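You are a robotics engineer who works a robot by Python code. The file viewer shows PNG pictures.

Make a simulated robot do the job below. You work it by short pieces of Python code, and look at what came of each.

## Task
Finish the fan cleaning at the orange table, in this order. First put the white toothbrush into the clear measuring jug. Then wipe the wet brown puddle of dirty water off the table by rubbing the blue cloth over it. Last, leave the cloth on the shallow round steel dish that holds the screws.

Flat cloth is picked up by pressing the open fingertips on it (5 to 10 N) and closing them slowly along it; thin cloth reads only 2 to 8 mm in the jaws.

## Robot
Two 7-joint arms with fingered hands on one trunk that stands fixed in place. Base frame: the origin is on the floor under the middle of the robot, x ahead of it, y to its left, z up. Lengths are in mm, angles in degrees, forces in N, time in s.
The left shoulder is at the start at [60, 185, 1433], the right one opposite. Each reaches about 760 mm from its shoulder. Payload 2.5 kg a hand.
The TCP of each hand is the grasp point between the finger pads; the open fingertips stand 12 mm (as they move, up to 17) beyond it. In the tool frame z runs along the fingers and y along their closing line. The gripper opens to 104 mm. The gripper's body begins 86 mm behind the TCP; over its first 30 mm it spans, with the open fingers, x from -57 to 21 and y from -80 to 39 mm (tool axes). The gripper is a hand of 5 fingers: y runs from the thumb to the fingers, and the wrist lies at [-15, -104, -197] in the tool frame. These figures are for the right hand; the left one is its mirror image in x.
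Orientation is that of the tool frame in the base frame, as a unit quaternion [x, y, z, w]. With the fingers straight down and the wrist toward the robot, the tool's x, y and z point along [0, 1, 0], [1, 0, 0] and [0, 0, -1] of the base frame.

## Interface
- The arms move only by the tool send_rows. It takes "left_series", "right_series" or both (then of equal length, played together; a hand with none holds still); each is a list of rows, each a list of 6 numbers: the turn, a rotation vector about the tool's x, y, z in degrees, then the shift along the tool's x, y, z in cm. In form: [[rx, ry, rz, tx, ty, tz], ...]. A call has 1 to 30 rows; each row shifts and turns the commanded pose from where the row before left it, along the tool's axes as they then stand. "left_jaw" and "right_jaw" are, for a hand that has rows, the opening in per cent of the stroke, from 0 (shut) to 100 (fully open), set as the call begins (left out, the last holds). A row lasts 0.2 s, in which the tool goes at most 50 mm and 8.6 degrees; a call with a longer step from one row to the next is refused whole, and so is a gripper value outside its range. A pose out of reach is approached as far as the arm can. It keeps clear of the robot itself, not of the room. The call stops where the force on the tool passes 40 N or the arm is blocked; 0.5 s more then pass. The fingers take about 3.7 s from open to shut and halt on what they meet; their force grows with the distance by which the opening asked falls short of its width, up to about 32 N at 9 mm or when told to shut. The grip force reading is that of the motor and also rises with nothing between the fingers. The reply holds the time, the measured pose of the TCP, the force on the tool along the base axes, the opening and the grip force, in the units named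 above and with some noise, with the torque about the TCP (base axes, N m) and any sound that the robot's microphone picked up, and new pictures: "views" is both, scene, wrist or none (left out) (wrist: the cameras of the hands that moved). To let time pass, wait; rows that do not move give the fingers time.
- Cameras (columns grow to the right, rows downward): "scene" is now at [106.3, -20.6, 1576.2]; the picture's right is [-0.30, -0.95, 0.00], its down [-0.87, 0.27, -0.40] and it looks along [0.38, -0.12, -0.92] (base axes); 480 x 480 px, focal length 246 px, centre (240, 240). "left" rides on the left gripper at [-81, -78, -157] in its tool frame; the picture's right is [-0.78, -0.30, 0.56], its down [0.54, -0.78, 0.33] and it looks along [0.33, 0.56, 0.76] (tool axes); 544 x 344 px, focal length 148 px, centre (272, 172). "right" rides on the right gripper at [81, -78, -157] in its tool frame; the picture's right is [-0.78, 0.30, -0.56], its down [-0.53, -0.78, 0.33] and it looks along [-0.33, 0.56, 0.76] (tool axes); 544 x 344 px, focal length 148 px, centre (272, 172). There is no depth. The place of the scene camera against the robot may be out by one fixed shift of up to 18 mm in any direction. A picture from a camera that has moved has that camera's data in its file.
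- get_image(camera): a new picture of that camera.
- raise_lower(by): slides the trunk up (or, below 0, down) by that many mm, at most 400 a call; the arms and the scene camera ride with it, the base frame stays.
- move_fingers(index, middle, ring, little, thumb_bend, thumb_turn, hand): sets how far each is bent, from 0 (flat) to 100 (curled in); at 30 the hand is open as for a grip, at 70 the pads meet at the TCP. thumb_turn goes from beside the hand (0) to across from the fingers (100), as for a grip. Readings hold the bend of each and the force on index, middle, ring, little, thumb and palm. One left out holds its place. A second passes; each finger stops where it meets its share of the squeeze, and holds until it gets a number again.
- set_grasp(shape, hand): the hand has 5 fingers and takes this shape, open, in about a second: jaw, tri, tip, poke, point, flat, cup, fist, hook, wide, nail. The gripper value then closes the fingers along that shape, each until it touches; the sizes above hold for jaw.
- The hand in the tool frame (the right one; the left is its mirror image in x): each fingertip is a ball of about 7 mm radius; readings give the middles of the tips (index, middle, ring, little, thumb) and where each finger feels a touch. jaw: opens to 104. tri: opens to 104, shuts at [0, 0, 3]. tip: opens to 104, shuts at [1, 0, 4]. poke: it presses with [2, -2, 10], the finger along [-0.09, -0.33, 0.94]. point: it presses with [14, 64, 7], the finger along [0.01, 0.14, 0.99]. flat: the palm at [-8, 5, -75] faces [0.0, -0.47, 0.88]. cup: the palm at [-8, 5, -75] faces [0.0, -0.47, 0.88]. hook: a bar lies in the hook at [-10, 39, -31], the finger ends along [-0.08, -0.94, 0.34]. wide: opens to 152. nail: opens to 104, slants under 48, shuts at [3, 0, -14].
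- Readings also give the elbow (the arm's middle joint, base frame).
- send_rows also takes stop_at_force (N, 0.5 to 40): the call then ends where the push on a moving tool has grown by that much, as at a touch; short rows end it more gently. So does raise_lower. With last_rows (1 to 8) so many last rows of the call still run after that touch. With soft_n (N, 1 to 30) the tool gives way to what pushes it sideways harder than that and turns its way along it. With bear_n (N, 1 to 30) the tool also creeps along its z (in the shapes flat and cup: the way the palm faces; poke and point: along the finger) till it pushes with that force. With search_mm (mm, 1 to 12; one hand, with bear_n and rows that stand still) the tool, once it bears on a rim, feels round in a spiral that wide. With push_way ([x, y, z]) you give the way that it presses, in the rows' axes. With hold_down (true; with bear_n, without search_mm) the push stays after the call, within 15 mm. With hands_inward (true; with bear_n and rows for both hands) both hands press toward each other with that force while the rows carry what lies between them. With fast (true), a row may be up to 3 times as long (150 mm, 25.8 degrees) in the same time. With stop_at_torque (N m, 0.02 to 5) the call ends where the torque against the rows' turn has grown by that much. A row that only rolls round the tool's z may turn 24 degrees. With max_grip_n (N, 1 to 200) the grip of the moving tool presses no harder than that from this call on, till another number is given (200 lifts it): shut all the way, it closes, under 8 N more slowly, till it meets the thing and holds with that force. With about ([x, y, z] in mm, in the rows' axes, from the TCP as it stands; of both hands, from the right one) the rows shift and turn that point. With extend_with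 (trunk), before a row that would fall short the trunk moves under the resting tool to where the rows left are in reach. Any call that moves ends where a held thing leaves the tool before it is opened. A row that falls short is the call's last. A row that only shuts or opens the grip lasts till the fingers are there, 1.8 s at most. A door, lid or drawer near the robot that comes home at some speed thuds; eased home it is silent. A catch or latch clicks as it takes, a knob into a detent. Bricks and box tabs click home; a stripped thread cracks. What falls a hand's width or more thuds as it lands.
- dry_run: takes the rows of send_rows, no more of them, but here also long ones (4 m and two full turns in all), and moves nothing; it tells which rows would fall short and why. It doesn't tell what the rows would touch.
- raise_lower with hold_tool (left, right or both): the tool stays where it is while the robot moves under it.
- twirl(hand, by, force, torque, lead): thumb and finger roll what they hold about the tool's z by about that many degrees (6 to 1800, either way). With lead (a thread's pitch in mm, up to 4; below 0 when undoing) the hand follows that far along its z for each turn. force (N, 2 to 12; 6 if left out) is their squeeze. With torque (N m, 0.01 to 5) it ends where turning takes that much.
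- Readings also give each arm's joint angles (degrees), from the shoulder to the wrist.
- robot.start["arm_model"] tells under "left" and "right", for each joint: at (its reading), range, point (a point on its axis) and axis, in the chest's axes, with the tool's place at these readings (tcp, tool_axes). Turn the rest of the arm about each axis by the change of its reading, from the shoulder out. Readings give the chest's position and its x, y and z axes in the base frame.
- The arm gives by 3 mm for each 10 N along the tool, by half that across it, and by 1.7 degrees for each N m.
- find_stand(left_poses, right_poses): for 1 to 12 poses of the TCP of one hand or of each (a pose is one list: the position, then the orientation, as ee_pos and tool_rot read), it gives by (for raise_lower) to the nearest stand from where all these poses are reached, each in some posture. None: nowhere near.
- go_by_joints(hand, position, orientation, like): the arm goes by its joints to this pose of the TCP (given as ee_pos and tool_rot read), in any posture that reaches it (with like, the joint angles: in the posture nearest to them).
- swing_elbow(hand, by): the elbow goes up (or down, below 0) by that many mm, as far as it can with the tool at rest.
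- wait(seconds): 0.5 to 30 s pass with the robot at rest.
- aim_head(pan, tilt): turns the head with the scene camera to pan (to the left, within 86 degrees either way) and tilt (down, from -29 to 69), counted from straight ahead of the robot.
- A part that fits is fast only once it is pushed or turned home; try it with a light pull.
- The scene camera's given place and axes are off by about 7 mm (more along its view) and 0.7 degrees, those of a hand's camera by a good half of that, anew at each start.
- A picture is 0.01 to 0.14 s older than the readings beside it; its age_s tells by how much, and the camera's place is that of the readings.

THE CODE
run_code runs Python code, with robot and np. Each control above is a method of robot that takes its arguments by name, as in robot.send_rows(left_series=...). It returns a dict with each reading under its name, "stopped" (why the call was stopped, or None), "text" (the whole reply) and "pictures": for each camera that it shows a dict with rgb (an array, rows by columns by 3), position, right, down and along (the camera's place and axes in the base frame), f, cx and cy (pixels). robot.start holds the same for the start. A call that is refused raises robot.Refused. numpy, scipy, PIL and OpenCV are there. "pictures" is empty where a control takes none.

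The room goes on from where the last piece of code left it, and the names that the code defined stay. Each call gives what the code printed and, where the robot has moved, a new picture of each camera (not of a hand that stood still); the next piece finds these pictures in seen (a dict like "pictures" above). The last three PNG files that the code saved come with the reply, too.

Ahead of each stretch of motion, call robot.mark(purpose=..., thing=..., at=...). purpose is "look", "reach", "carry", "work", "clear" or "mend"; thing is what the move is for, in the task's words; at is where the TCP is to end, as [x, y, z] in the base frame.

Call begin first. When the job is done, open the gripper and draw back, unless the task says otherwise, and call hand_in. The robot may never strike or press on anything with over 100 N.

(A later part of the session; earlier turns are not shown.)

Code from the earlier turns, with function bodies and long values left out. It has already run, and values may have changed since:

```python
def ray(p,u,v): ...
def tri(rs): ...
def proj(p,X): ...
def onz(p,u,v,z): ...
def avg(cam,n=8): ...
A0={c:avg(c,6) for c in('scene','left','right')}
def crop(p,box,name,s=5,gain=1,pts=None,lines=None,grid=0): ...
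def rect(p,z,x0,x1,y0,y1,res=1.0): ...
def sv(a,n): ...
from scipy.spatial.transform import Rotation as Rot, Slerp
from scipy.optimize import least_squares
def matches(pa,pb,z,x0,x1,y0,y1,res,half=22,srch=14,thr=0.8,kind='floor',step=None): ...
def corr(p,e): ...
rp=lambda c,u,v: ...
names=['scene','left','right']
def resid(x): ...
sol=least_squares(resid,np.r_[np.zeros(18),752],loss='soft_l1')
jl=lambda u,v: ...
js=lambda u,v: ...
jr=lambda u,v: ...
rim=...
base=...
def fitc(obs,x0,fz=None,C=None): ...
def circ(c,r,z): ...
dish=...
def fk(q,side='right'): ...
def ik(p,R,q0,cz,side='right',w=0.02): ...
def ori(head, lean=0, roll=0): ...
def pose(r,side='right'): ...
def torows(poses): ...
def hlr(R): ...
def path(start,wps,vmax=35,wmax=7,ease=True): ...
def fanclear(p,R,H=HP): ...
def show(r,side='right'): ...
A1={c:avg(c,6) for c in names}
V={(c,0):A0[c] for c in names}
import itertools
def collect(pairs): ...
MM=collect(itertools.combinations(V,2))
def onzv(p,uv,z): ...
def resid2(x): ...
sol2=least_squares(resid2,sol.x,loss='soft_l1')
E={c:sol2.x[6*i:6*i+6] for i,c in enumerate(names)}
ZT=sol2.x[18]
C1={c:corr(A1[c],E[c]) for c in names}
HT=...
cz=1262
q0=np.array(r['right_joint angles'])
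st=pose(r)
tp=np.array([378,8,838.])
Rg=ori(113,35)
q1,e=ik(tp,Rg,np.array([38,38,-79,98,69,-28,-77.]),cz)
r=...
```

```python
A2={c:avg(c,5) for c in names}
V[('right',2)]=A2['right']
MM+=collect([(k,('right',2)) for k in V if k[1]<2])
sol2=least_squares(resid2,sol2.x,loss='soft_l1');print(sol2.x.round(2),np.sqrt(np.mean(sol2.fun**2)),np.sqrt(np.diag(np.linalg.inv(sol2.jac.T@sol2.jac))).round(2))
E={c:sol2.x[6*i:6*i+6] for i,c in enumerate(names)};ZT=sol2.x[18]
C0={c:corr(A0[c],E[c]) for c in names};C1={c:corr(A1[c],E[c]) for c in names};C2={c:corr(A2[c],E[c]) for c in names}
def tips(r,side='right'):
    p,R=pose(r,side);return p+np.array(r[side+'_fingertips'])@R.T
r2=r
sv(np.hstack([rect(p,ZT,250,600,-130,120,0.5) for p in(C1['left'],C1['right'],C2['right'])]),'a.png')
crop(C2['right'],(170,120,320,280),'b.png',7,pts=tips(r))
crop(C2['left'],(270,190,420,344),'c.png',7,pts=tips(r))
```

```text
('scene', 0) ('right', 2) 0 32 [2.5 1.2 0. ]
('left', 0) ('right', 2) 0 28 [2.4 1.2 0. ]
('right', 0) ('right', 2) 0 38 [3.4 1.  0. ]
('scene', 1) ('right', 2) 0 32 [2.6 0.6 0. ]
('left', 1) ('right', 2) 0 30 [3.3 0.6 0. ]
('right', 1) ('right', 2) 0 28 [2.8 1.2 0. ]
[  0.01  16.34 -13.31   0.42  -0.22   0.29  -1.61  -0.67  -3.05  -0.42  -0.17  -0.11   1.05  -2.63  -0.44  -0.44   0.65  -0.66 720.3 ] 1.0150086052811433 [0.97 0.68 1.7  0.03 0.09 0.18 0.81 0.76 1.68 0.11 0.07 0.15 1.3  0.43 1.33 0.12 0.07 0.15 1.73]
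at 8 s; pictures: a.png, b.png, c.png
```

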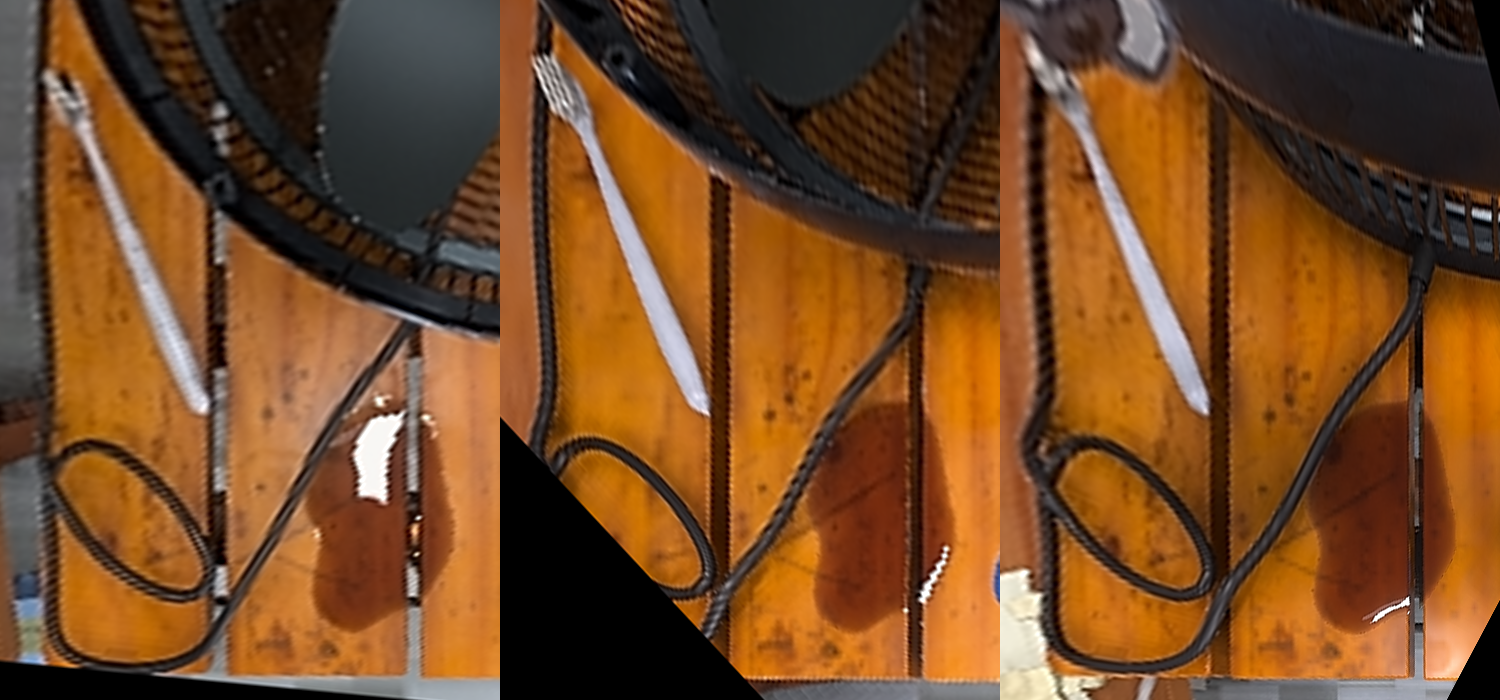

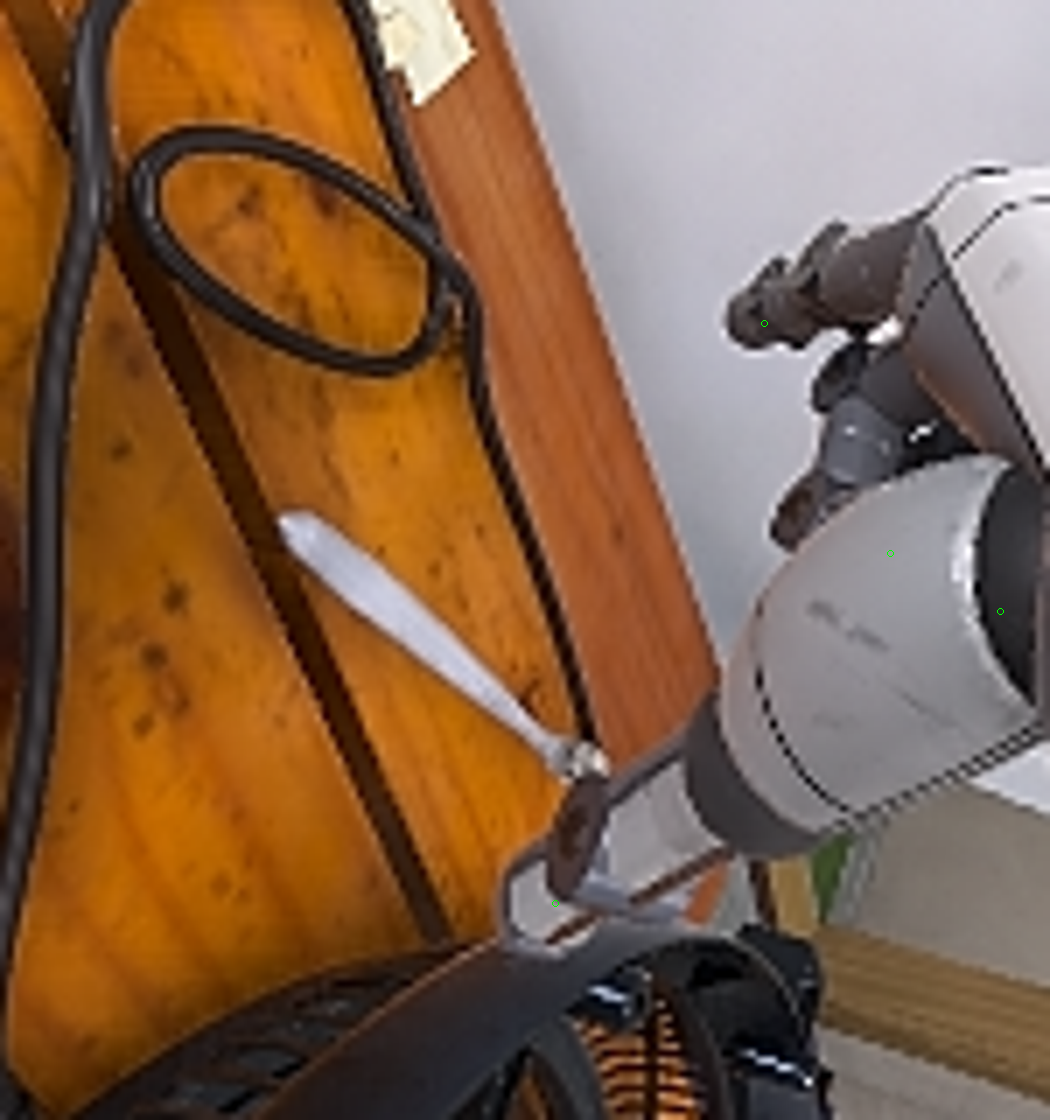

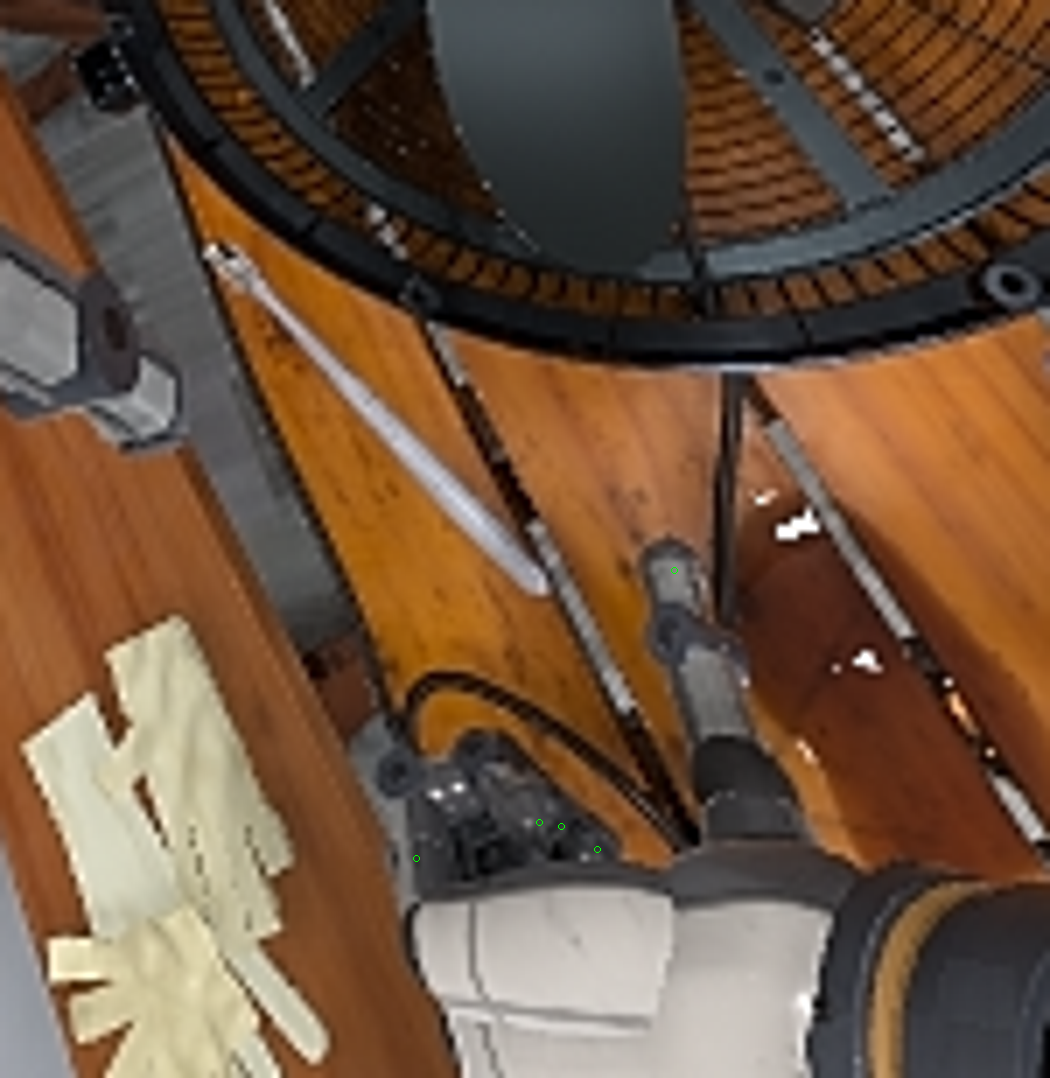

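```python
Rg=ori(112.4,35)
G=np.array([437,36.3,727.5])-Rg@[0,0,6]
print(G,fanclear(G,Rg,HT))
def go(wps,side='right',vmax=35,wmax=7,ease=True,still=0,start=None,**kw):
    global r
    rows=torows(path(start or pose(r,side),wps,vmax,wmax,ease))+[[0.]*6]*still
    r=robot.send_rows(**{side+'_series':rows},**kw);return r
go([(G[0]-22,G[1]-9,G[2]+52,112.4,35),(G[0],G[1],G[2]+14,112.4,35)],vmax=11,right_jaw=27,still=3);show(r);print(tips(r).round(1))
C3={c:corr(avg(c,3),E[c]) for c in('left','right')}
crop(C3['right'],(190,130,340,280),'b.png',7,pts=list(tips(r)[[0,4]])+[[437,36.3,725]]+[[*t[:2],720.3] for t in tips(r)[[0,4]]])
crop(C3['left'],(290,210,400,320),'c.png',9,pts=list(tips(r)[[0,4]])+[[437,36.3,725]]+[[*t[:2],720.3] for t in tips(r)[[0,4]]])
```

```text
[433.81821308  34.98856207 732.41491227] (0, 713)
stopped None t 11.2 chest [0.5, -0.1, 1262.0]
[432.8  35.6 746.2] [112.4  35.1   0.1]
  right_contact_force [-0.2, 0.8, 0.1]
  right_mean force [0.14, 0.0, -0.13]
  right_moment [0.0, 0.01, 0.05]
  right_gripper_width 28.8
  right_gripper_force 0.0
  right_shape tip
  right_bend [59.0, 93.0, 95.0, 96.0, 60.0, 100.0]
  right_finger forces [0.0, 0.0, 0.0, 0.0, 0.0, 0.1]
  right_fingertips [[0.1, 21.1, 3.6], [-8.7, -4.2, -46.9], [-25.0, -6.7, -54.6], [-36.2, -8.8, -62.1], [0.1, -22.2, 2.5]]
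  right_joint angles [34.4, 17.9, -73.4, 59.9, 97.3, -27.3, -119.6]
  right_elbow [210.1, -251.5, 1049.1]
  right joints allow a turn about the tool's z of [70.0, -140.0]
[[426.6  55.9 743.2]
 [416.   24.2 789.6]
 [425.2  25.3 805.2]
 [430.5  25.2 817.8]
 [442.5  15.6 744.1]]
at 11 s; pictures: scene, right, b.png, c.png
```

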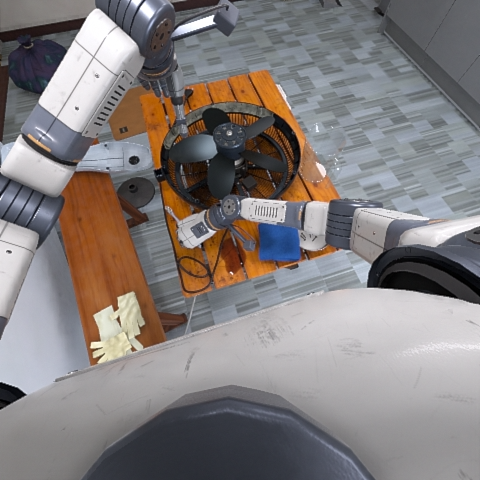

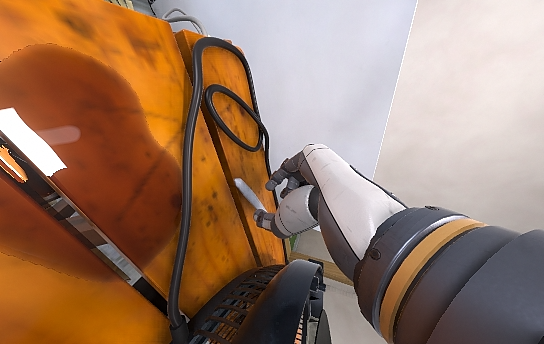

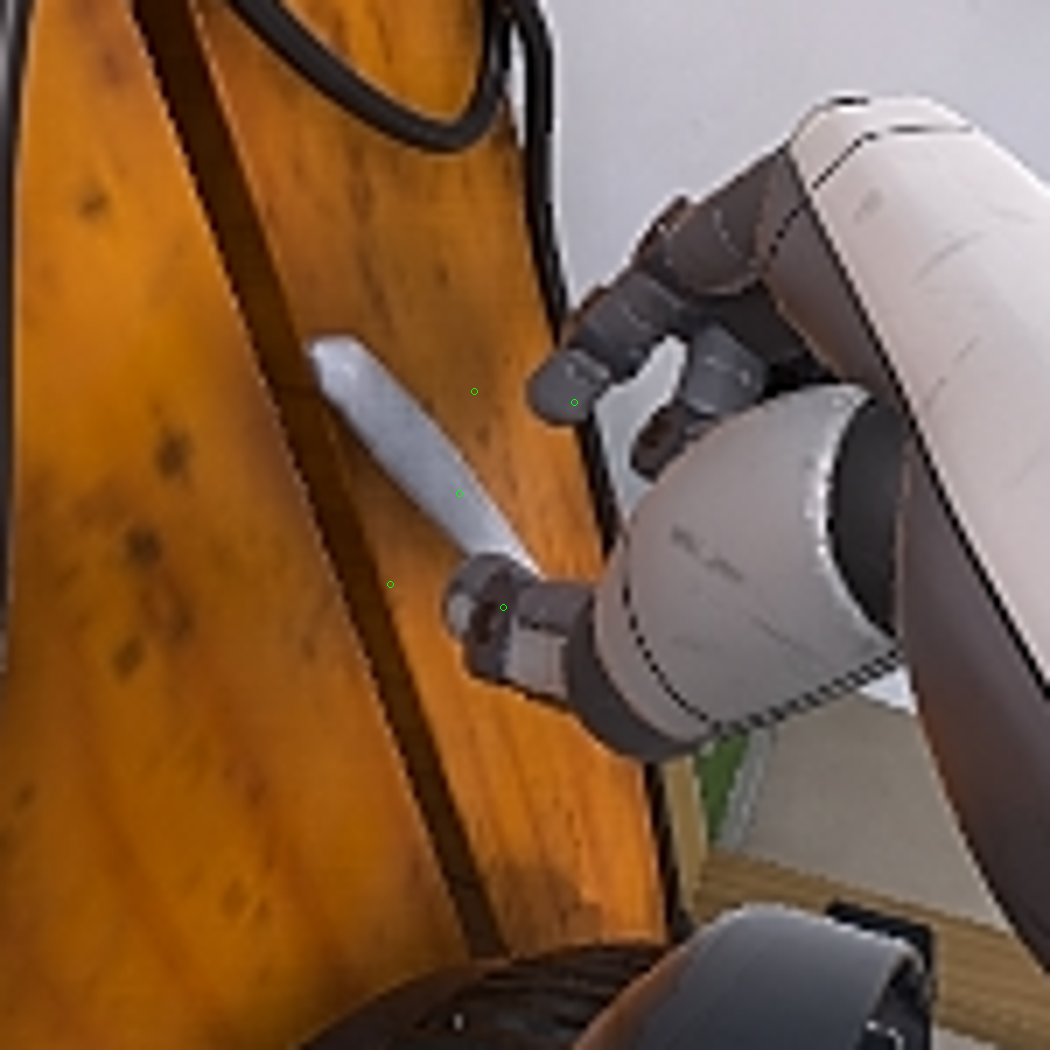

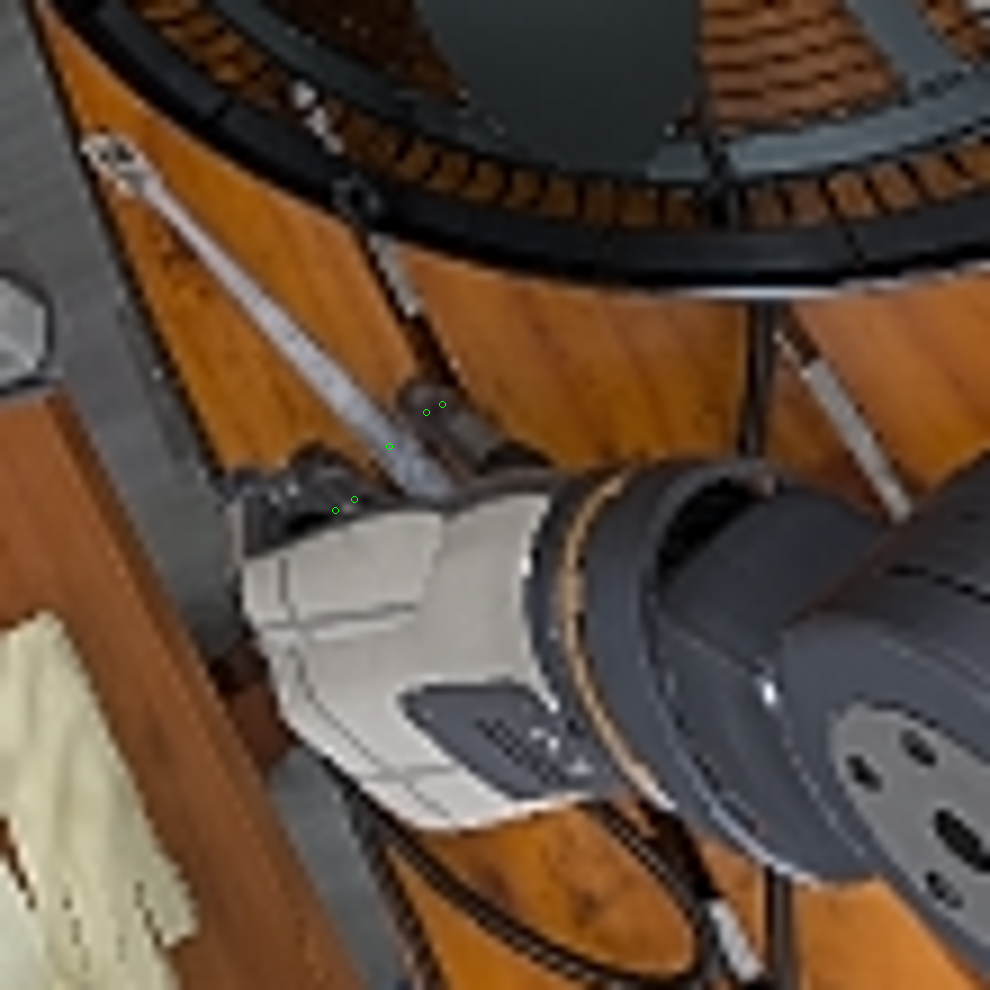

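```python
go([(433.2,35.2,728.0,112.4,35)],vmax=2.2,ease=False,stop_at_force=2.5);show(r);print(tips(r).round(1))
C3={c:corr(avg(c,3),E[c]) for c in('left','right')}
crop(C3['right'],(220,140,320,240),'b.png',9,pts=list(tips(r)[[0,4]])+[[437,36.3,725]])
```

```text
stopped stopped in row 9 (right hand): the force on the tool changed by as much as was asked; the commanded pose now lies on the row's line, as far along as the tool got t 13.5 chest [0.3, -0.2, 1262.0]
[433.   35.5 732.1] [112.1  34.7  -0.3]
  right_contact_force [0.2, -1.4, 1.6]
  right_moment [0.04, 0.03, 0.02]
  right_gripper_width 27.0
  right_gripper_force 0.2
  right_shape tip
  right_bend [59.0, 93.0, 95.0, 96.0, 59.0, 100.0]
  right_finger forces [2.3, 0.1, 0.0, 0.0, 0.1, 0.0]
  right_fingertips [[0.1, 21.1, 3.6], [-8.7, -4.2, -46.9], [-25.0, -6.7, -54.6], [-36.2, -8.8, -62.1], [0.1, -22.2, 2.5]]
  right_touch [[3.2, 23.4, 12.6], None, None, None, None]
  right_joint angles [32.9, 15.0, -70.2, 54.0, 100.6, -29.2, -126.9]
  right_elbow [211.0, -236.8, 1041.8]
  right joints allow a turn about the tool's z of [70.0, -120.0]
  stopped in row 9 (right hand) the force on the tool changed by as much as was asked; the commanded pose now lies on the row's line, as far along as the tool got
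[[426.8  55.8 729.2]
 [416.6  24.  775.6]
 [425.9  25.  791.2]
 [431.3  24.9 803.7]
 [442.7  15.5 729.9]]
at 14 s; pictures: scene, right, b.png
```

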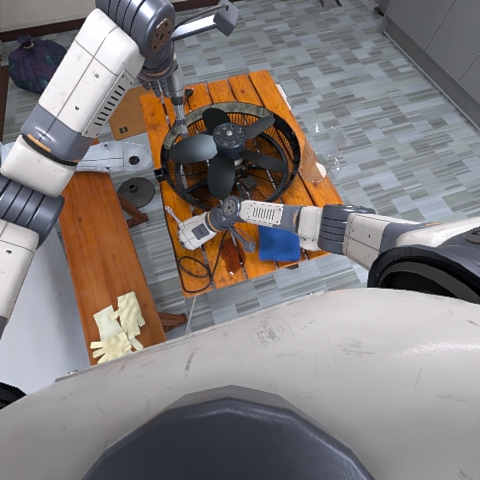

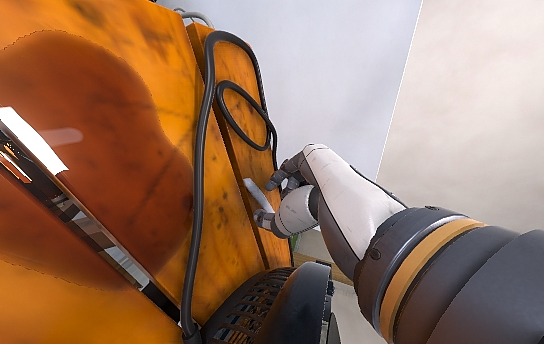

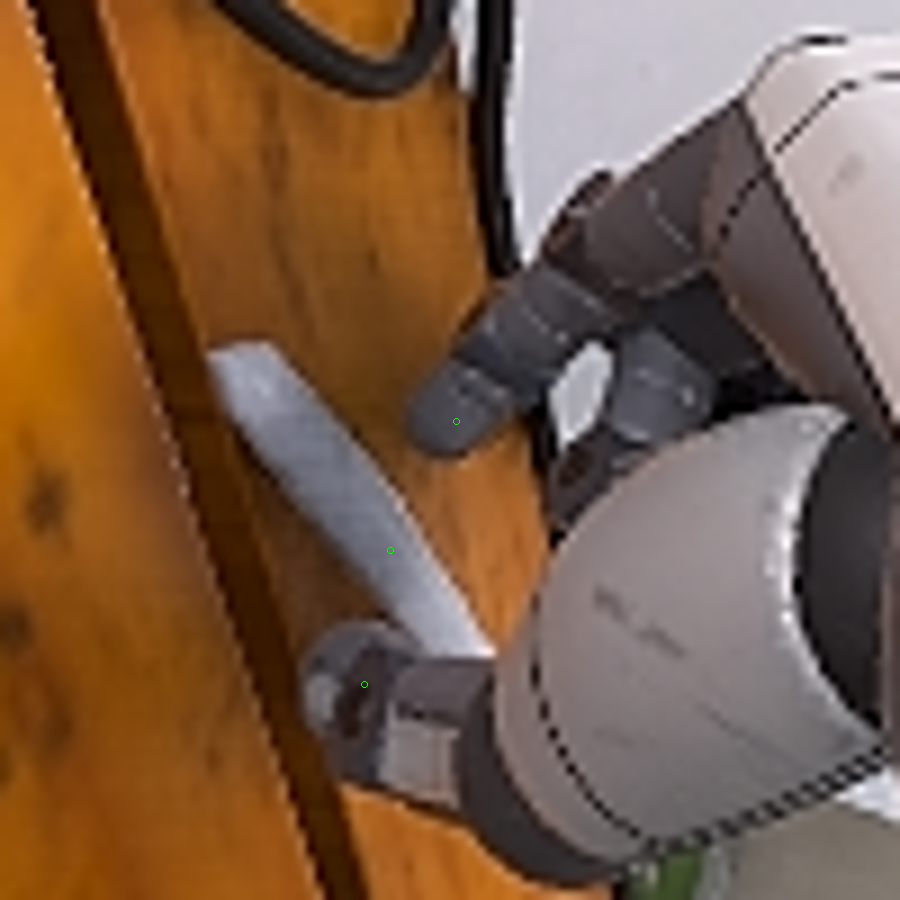

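```python
r=robot.send_rows(right_series=[[0.]*6]*3,right_jaw=0,max_grip_n=10);show(r);print(tips(r).round(1))
C3={c:corr(avg(c,3),E[c]) for c in('left','right')}
crop(C3['right'],(220,140,320,240),'b.png',9,pts=list(tips(r)[[0,4]])+[[437,36.3,725]])
crop(C3['left'],(290,210,400,320),'c.png',9,pts=list(tips(r)[[0,4]])+[[437,36.3,725]])
```

```text
stopped None t 15.6 chest [0.3, 0.0, 1262.0]
[433.1  36.  732.5] [112.1  34.7  -0.3]
  right_contact_force [0.3, 1.0, 2.5]
  right_mean force [-0.32, 0.28, 2.76]
  right_moment [0.02, 0.02, -0.01]
  right_gripper_width 7.1
  right_gripper_force 10.2
  right_shape tip
  right_bend [70.0, 98.0, 100.0, 100.0, 64.0, 100.0]
  right_finger forces [11.0, 0.0, 0.1, 0.1, 8.8, 0.0]
  right_fingertips [[1.0, 5.7, 3.8], [-9.0, -2.8, -54.8], [-23.9, -6.7, -63.0], [-36.1, -7.0, -68.6], [-0.9, -17.0, 3.0]]
  right_touch [[2.2, 1.7, 5.6], None, None, None, [2.0, -11.6, 4.8]]
  right_joint angles [32.9, 14.9, -70.2, 54.1, 100.5, -29.1, -126.8]
  right_elbow [211.0, -236.8, 1041.8]
  right joints allow a turn about the tool's z of [70.0, -120.0]
[[432.2  41.8 728.8]
 [412.2  24.1 782.7]
 [420.8  23.3 797.9]
 [427.2  25.6 809.4]
 [441.8  21.2 730.5]]
at 16 s; pictures: scene, right, b.png, c.png
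```

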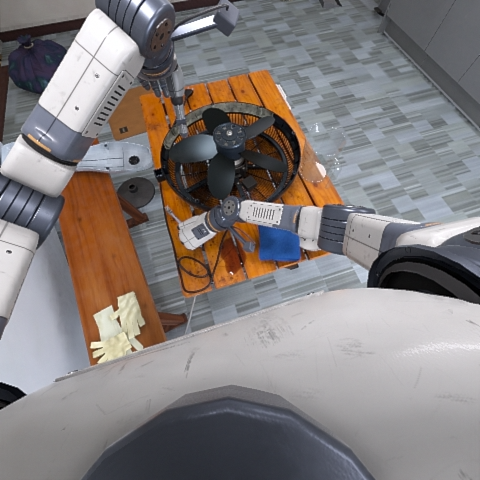

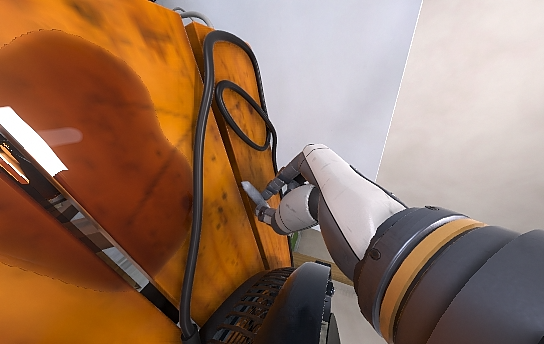

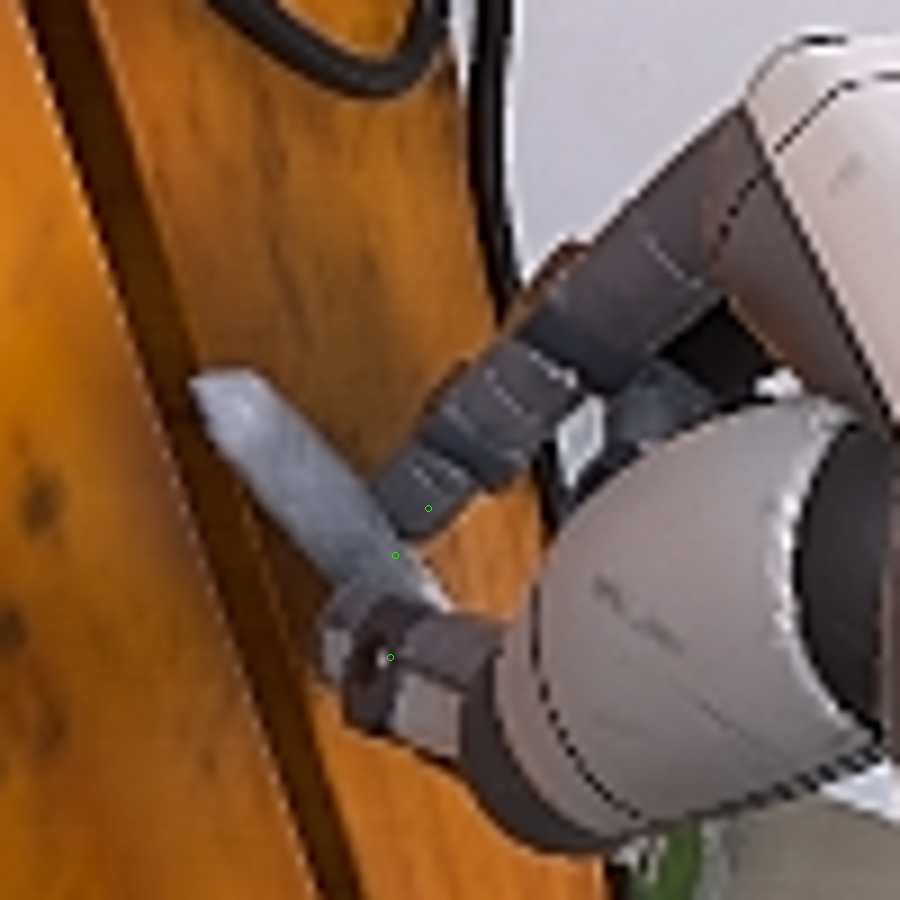

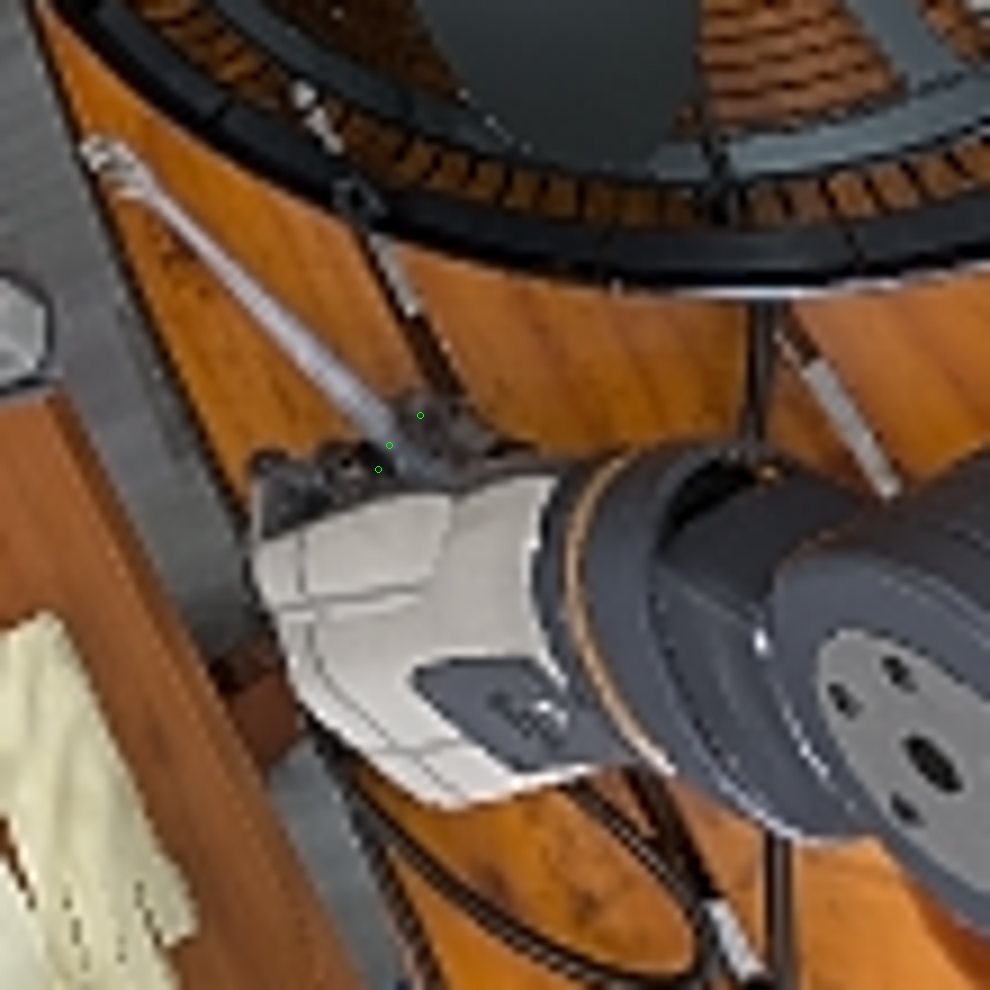

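```python
print(fitc(base,[550,-418,45],ZT+3)[0],fitc(rim,[550,-418,60,880])[0],fitc(dish,[350,-315,70,745])[0])
robot.mark(purpose='carry',thing='white toothbrush',at=[562,-412,865])
go([(428,34,750,112.1,34.7),(392,16,835,110,33)],vmax=16,right_jaw=0);show(r);print(tips(r).round(1))
def brush(r):
    p,R=pose(r);return [p+R@(np.array([2,-5,7])+s*np.array([-0.822,0.02,0.569])) for s in(-45,0,135)]
C3={c:corr(avg(c,3),E[c]) for c in names}
crop(C3['right'],(220,140,320,260),'b.png',8,pts=brush(r))
crop(C3['left'],(280,210,400,344),'c.png',8,pts=brush(r))
crop(C3['scene'],(150,180,250,280),'a.png',8,pts=brush(r))
```

```text
[ 552.4 -426.8   47.7] [ 553.3 -424.6   59.   866.3] [ 341.7 -314.5   67.5  740.5]
stopped stopped in row 6 (right hand): the held thing left the tool; the commanded pose is now the measured one t 17.2 chest [0.6, 0.0, 1262.0]
[410.   24.8 797.8] [111.5  34.2   0.2]
  right_contact_force [-0.1, -0.2, 0.5]
  right_moment [-0.03, -0.01, 0.01]
  right_gripper_width 1.8
  right_gripper_force 0.0
  right_shape tip
  right_bend [70.0, 93.0, 95.0, 97.0, 67.0, 100.0]
  right_finger forces [0.0, 0.1, 0.0, 0.0, 0.0, 0.1]
  right_fingertips [[2.1, 3.9, 4.6], [-8.4, -4.0, -46.9], [-25.1, -6.9, -56.1], [-35.6, -7.8, -62.3], [0.0, -10.8, 2.8]]
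  right_joint angles [38.2, 29.5, -79.2, 82.9, 77.4, -25.9, -88.9]
  right_elbow [213.5, -299.4, 1069.0]
  right joints allow a turn about the tool's z of [80.0, -200.0]
  stopped in row 6 (right hand) the held thing left the tool; the commanded pose is now the measured one
[[409.4  28.7 792.8]
 [393.3  14.1 841.3]
 [402.4  14.6 858.3]
 [407.6  15.7 869.4]
 [415.4  15.3 795.5]]
at 17 s; pictures: scene, right, b.png, c.png, a.png
```

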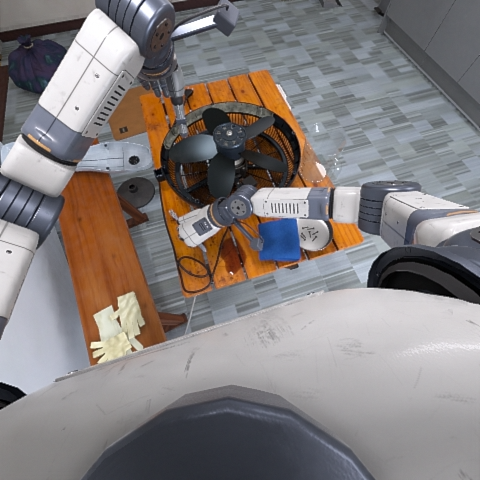

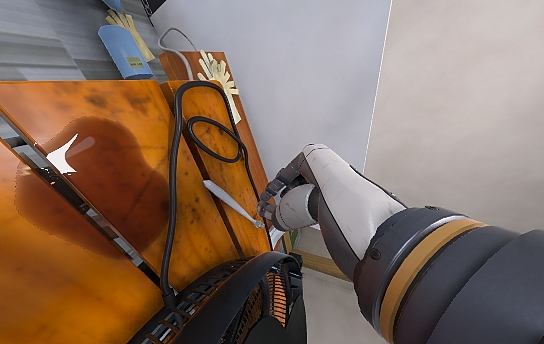

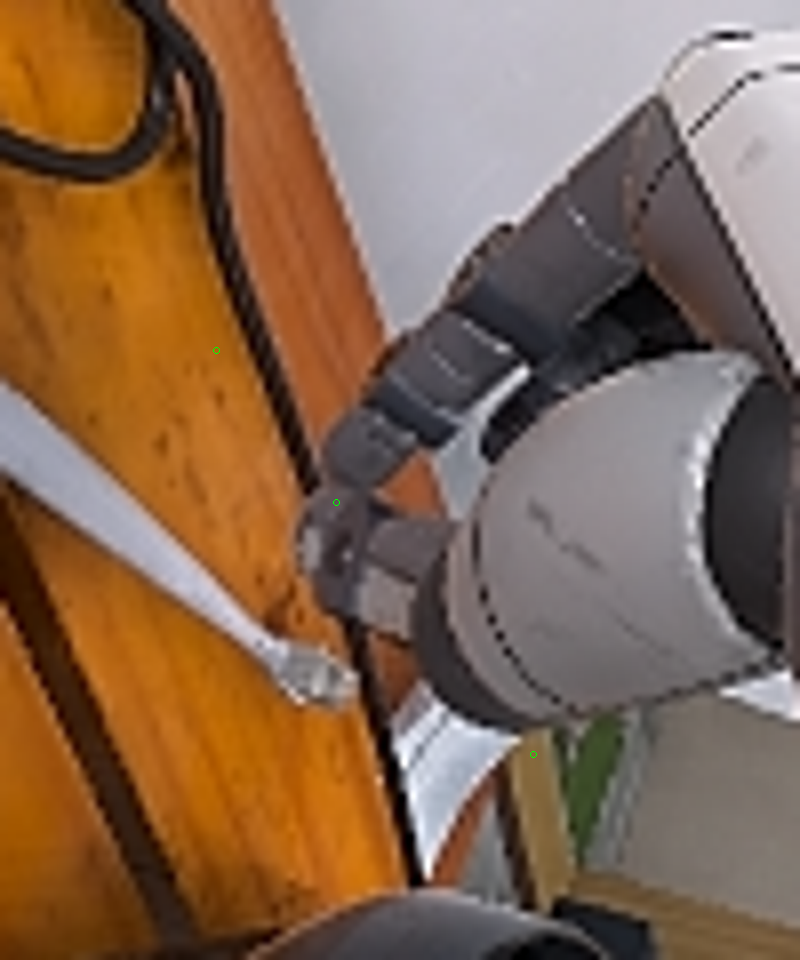

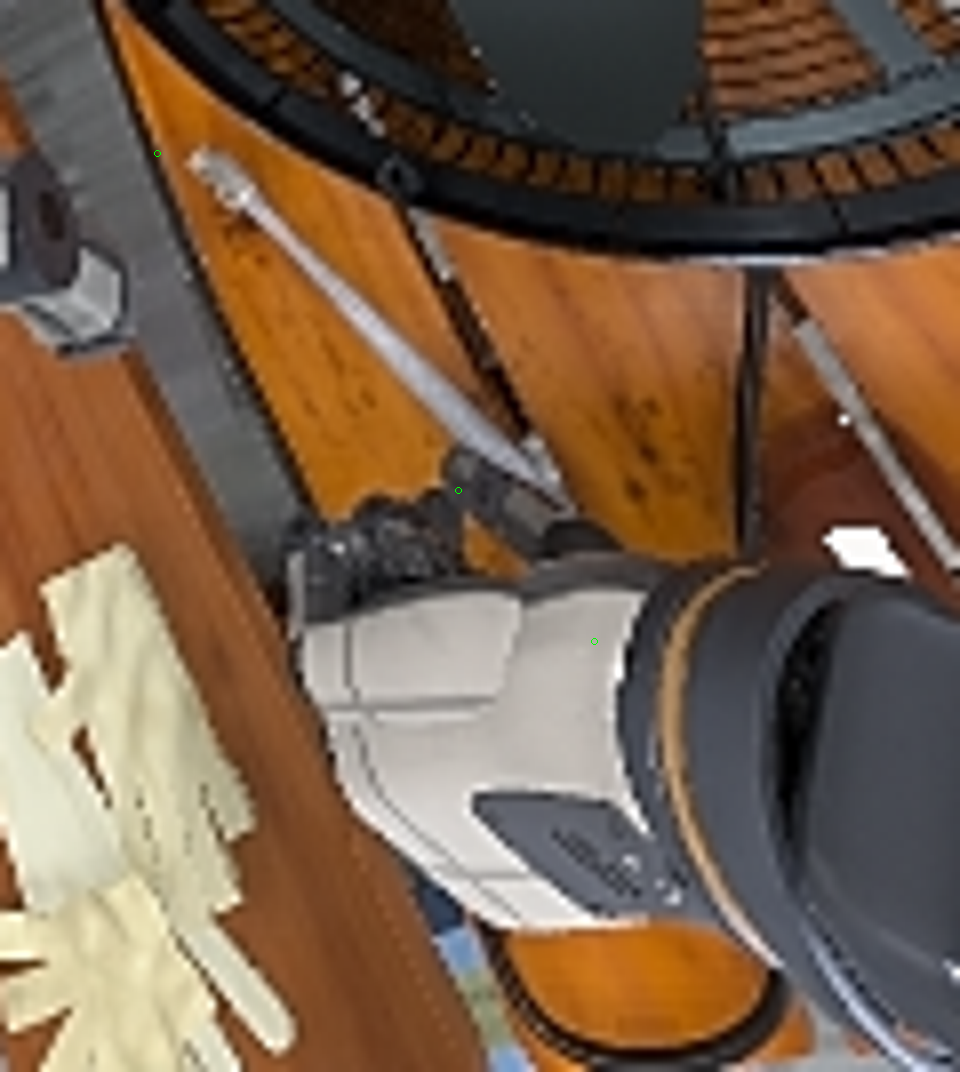

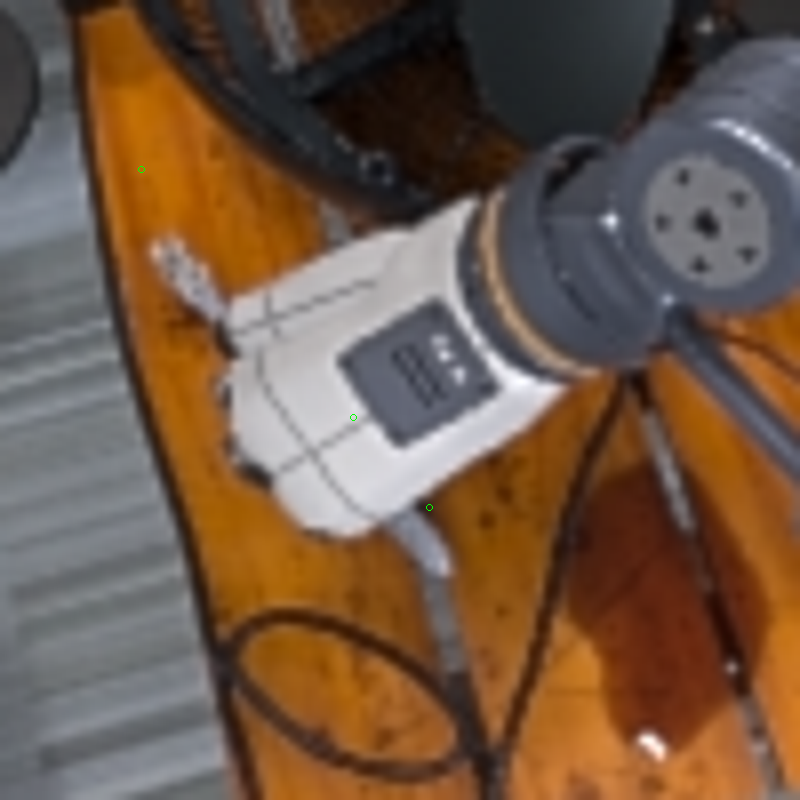

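```python
robot.mark(purpose='mend',thing='white toothbrush',at=[432,28,722])
r=robot.set_grasp(shape='nail',hand='right');show(r)
C4={c:corr(avg(c,4),E[c]) for c in names}
sv(np.hstack([rect(p,725,350,600,-30,120,0.3) for p in(C3['left'],C4['left'],C3['right'])]),'a.png')
crop(C3['right'],(190,160,280,250),'b.png',10)
```

```text
stopped None t 18.1 chest [0.5, -0.1, 1262.0]
[409.9  24.7 797.8] [111.5  34.2   0.2]
  right_contact_force [-0.2, 0.4, -1.0]
  right_moment [-0.03, 0.03, 0.01]
  right_gripper_width 95.4
  right_gripper_force 0.2
  right_shape nail
  right_bend [33.0, 93.0, 95.0, 96.0, 33.0, 97.0]
  right_finger forces [0.0, 0.0, 0.1, 0.0, 0.0, 0.1]
  right_fingertips [[-0.9, 56.0, 3.8], [-9.5, -3.0, -47.7], [-25.4, -7.4, -55.3], [-37.1, -8.0, -61.8], [0.1, -57.9, 1.5]]
  right_joint angles [38.2, 29.5, -79.2, 82.9, 77.5, -25.9, -89.0]
  right_elbow [213.5, -299.4, 1069.0]
at 22 s; pictures: scene, right, a.png, b.png
```

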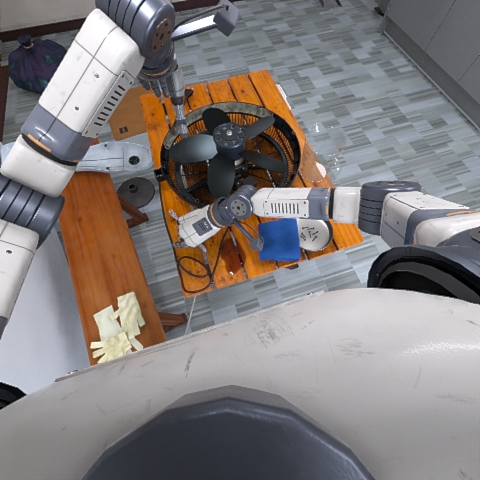

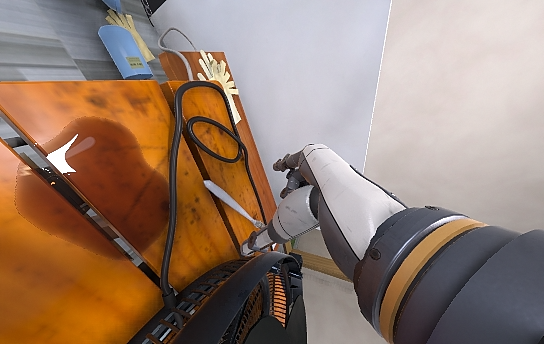

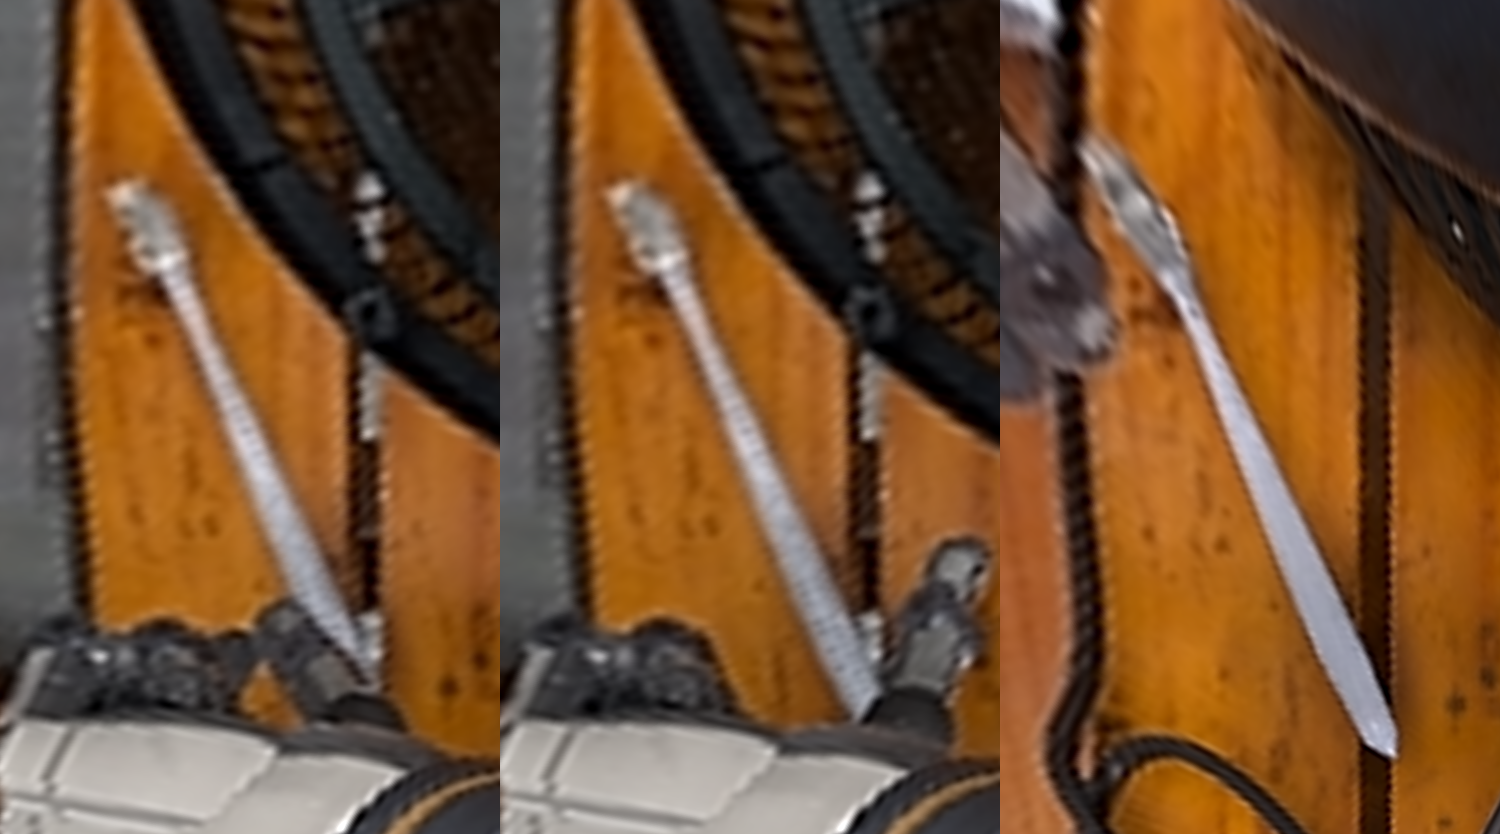

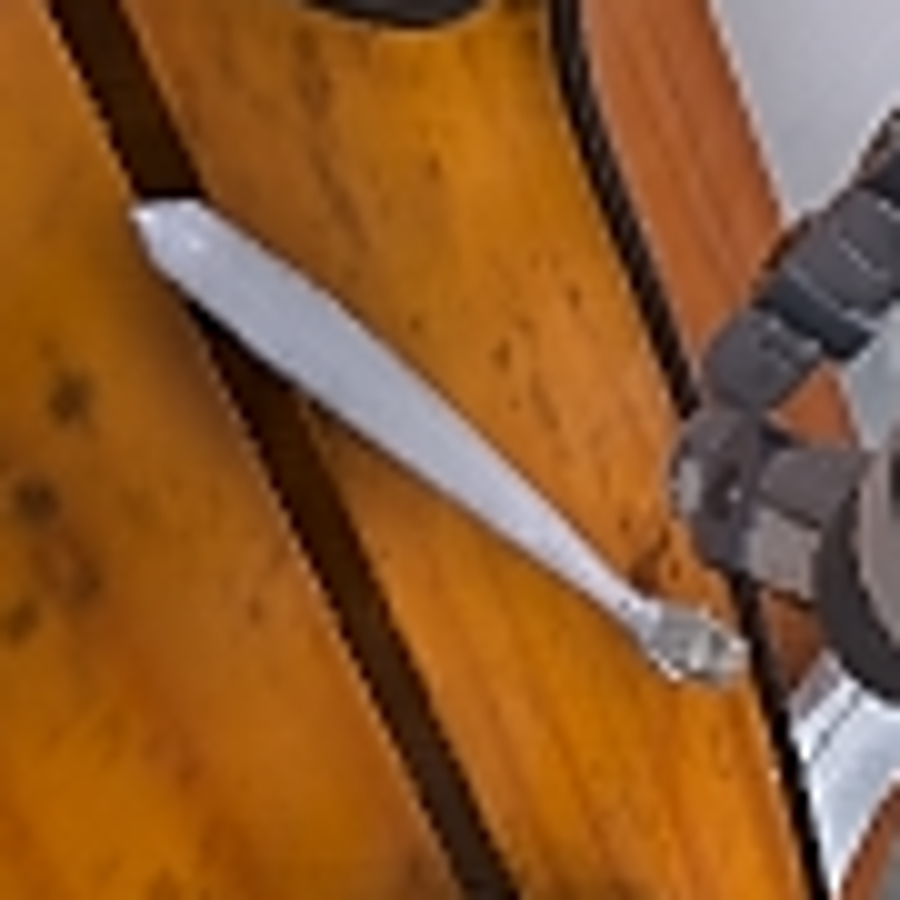

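```python
go([(417,26,768,113,27),(426,29.3,738,113.8,10)],vmax=6,wmax=2.4,right_jaw=25,still=1);show(r);print(tips(r).round(1))
C3={c:corr(avg(c,3),E[c]) for c in names}
pts=list(tips(r)[[0,4]])+[[426,29.3,725]]+[[*t[:2],720.3] for t in tips(r)[[0,4]]]
crop(C3['right'],(210,130,360,300),'b.png',7,pts=pts)
crop(C3['scene'],(150,180,250,280),'a.png',8,pts=pts)
```

```text
stopped None t 27.0 chest [0.5, -0.1, 1262.0]
[426.   29.9 738.1] [113.8  10.2  -0.2]
  right_contact_force [0.5, 0.3, 0.3]
  right_moment [0.01, 0.01, 0.03]
  right_gripper_width 26.4
  right_gripper_force 0.0
  right_shape nail
  right_bend [71.0, 93.0, 95.0, 96.0, 50.0, 100.0]
  right_finger forces [0.0, 0.0, 0.0, 0.0, 0.1, 0.0]
  right_fingertips [[1.8, 20.0, -14.3], [-8.7, -4.0, -46.6], [-25.4, -7.4, -55.3], [-35.5, -7.4, -61.9], [2.9, -20.9, -15.1]]
  right_joint angles [45.8, 2.4, -74.2, 31.0, 100.1, -53.3, -111.5]
  right_elbow [258.1, -177.2, 1076.3]
  right joints allow a turn about the tool's z of [40.0, 0.0]
[[414.   46.4 751.9]
 [427.9  26.2 785.5]
 [442.9  29.1 797. ]
 [451.   32.6 805.3]
 [429.4   8.5 752.4]]
at 27 s; pictures: scene, right, b.png, a.png
```

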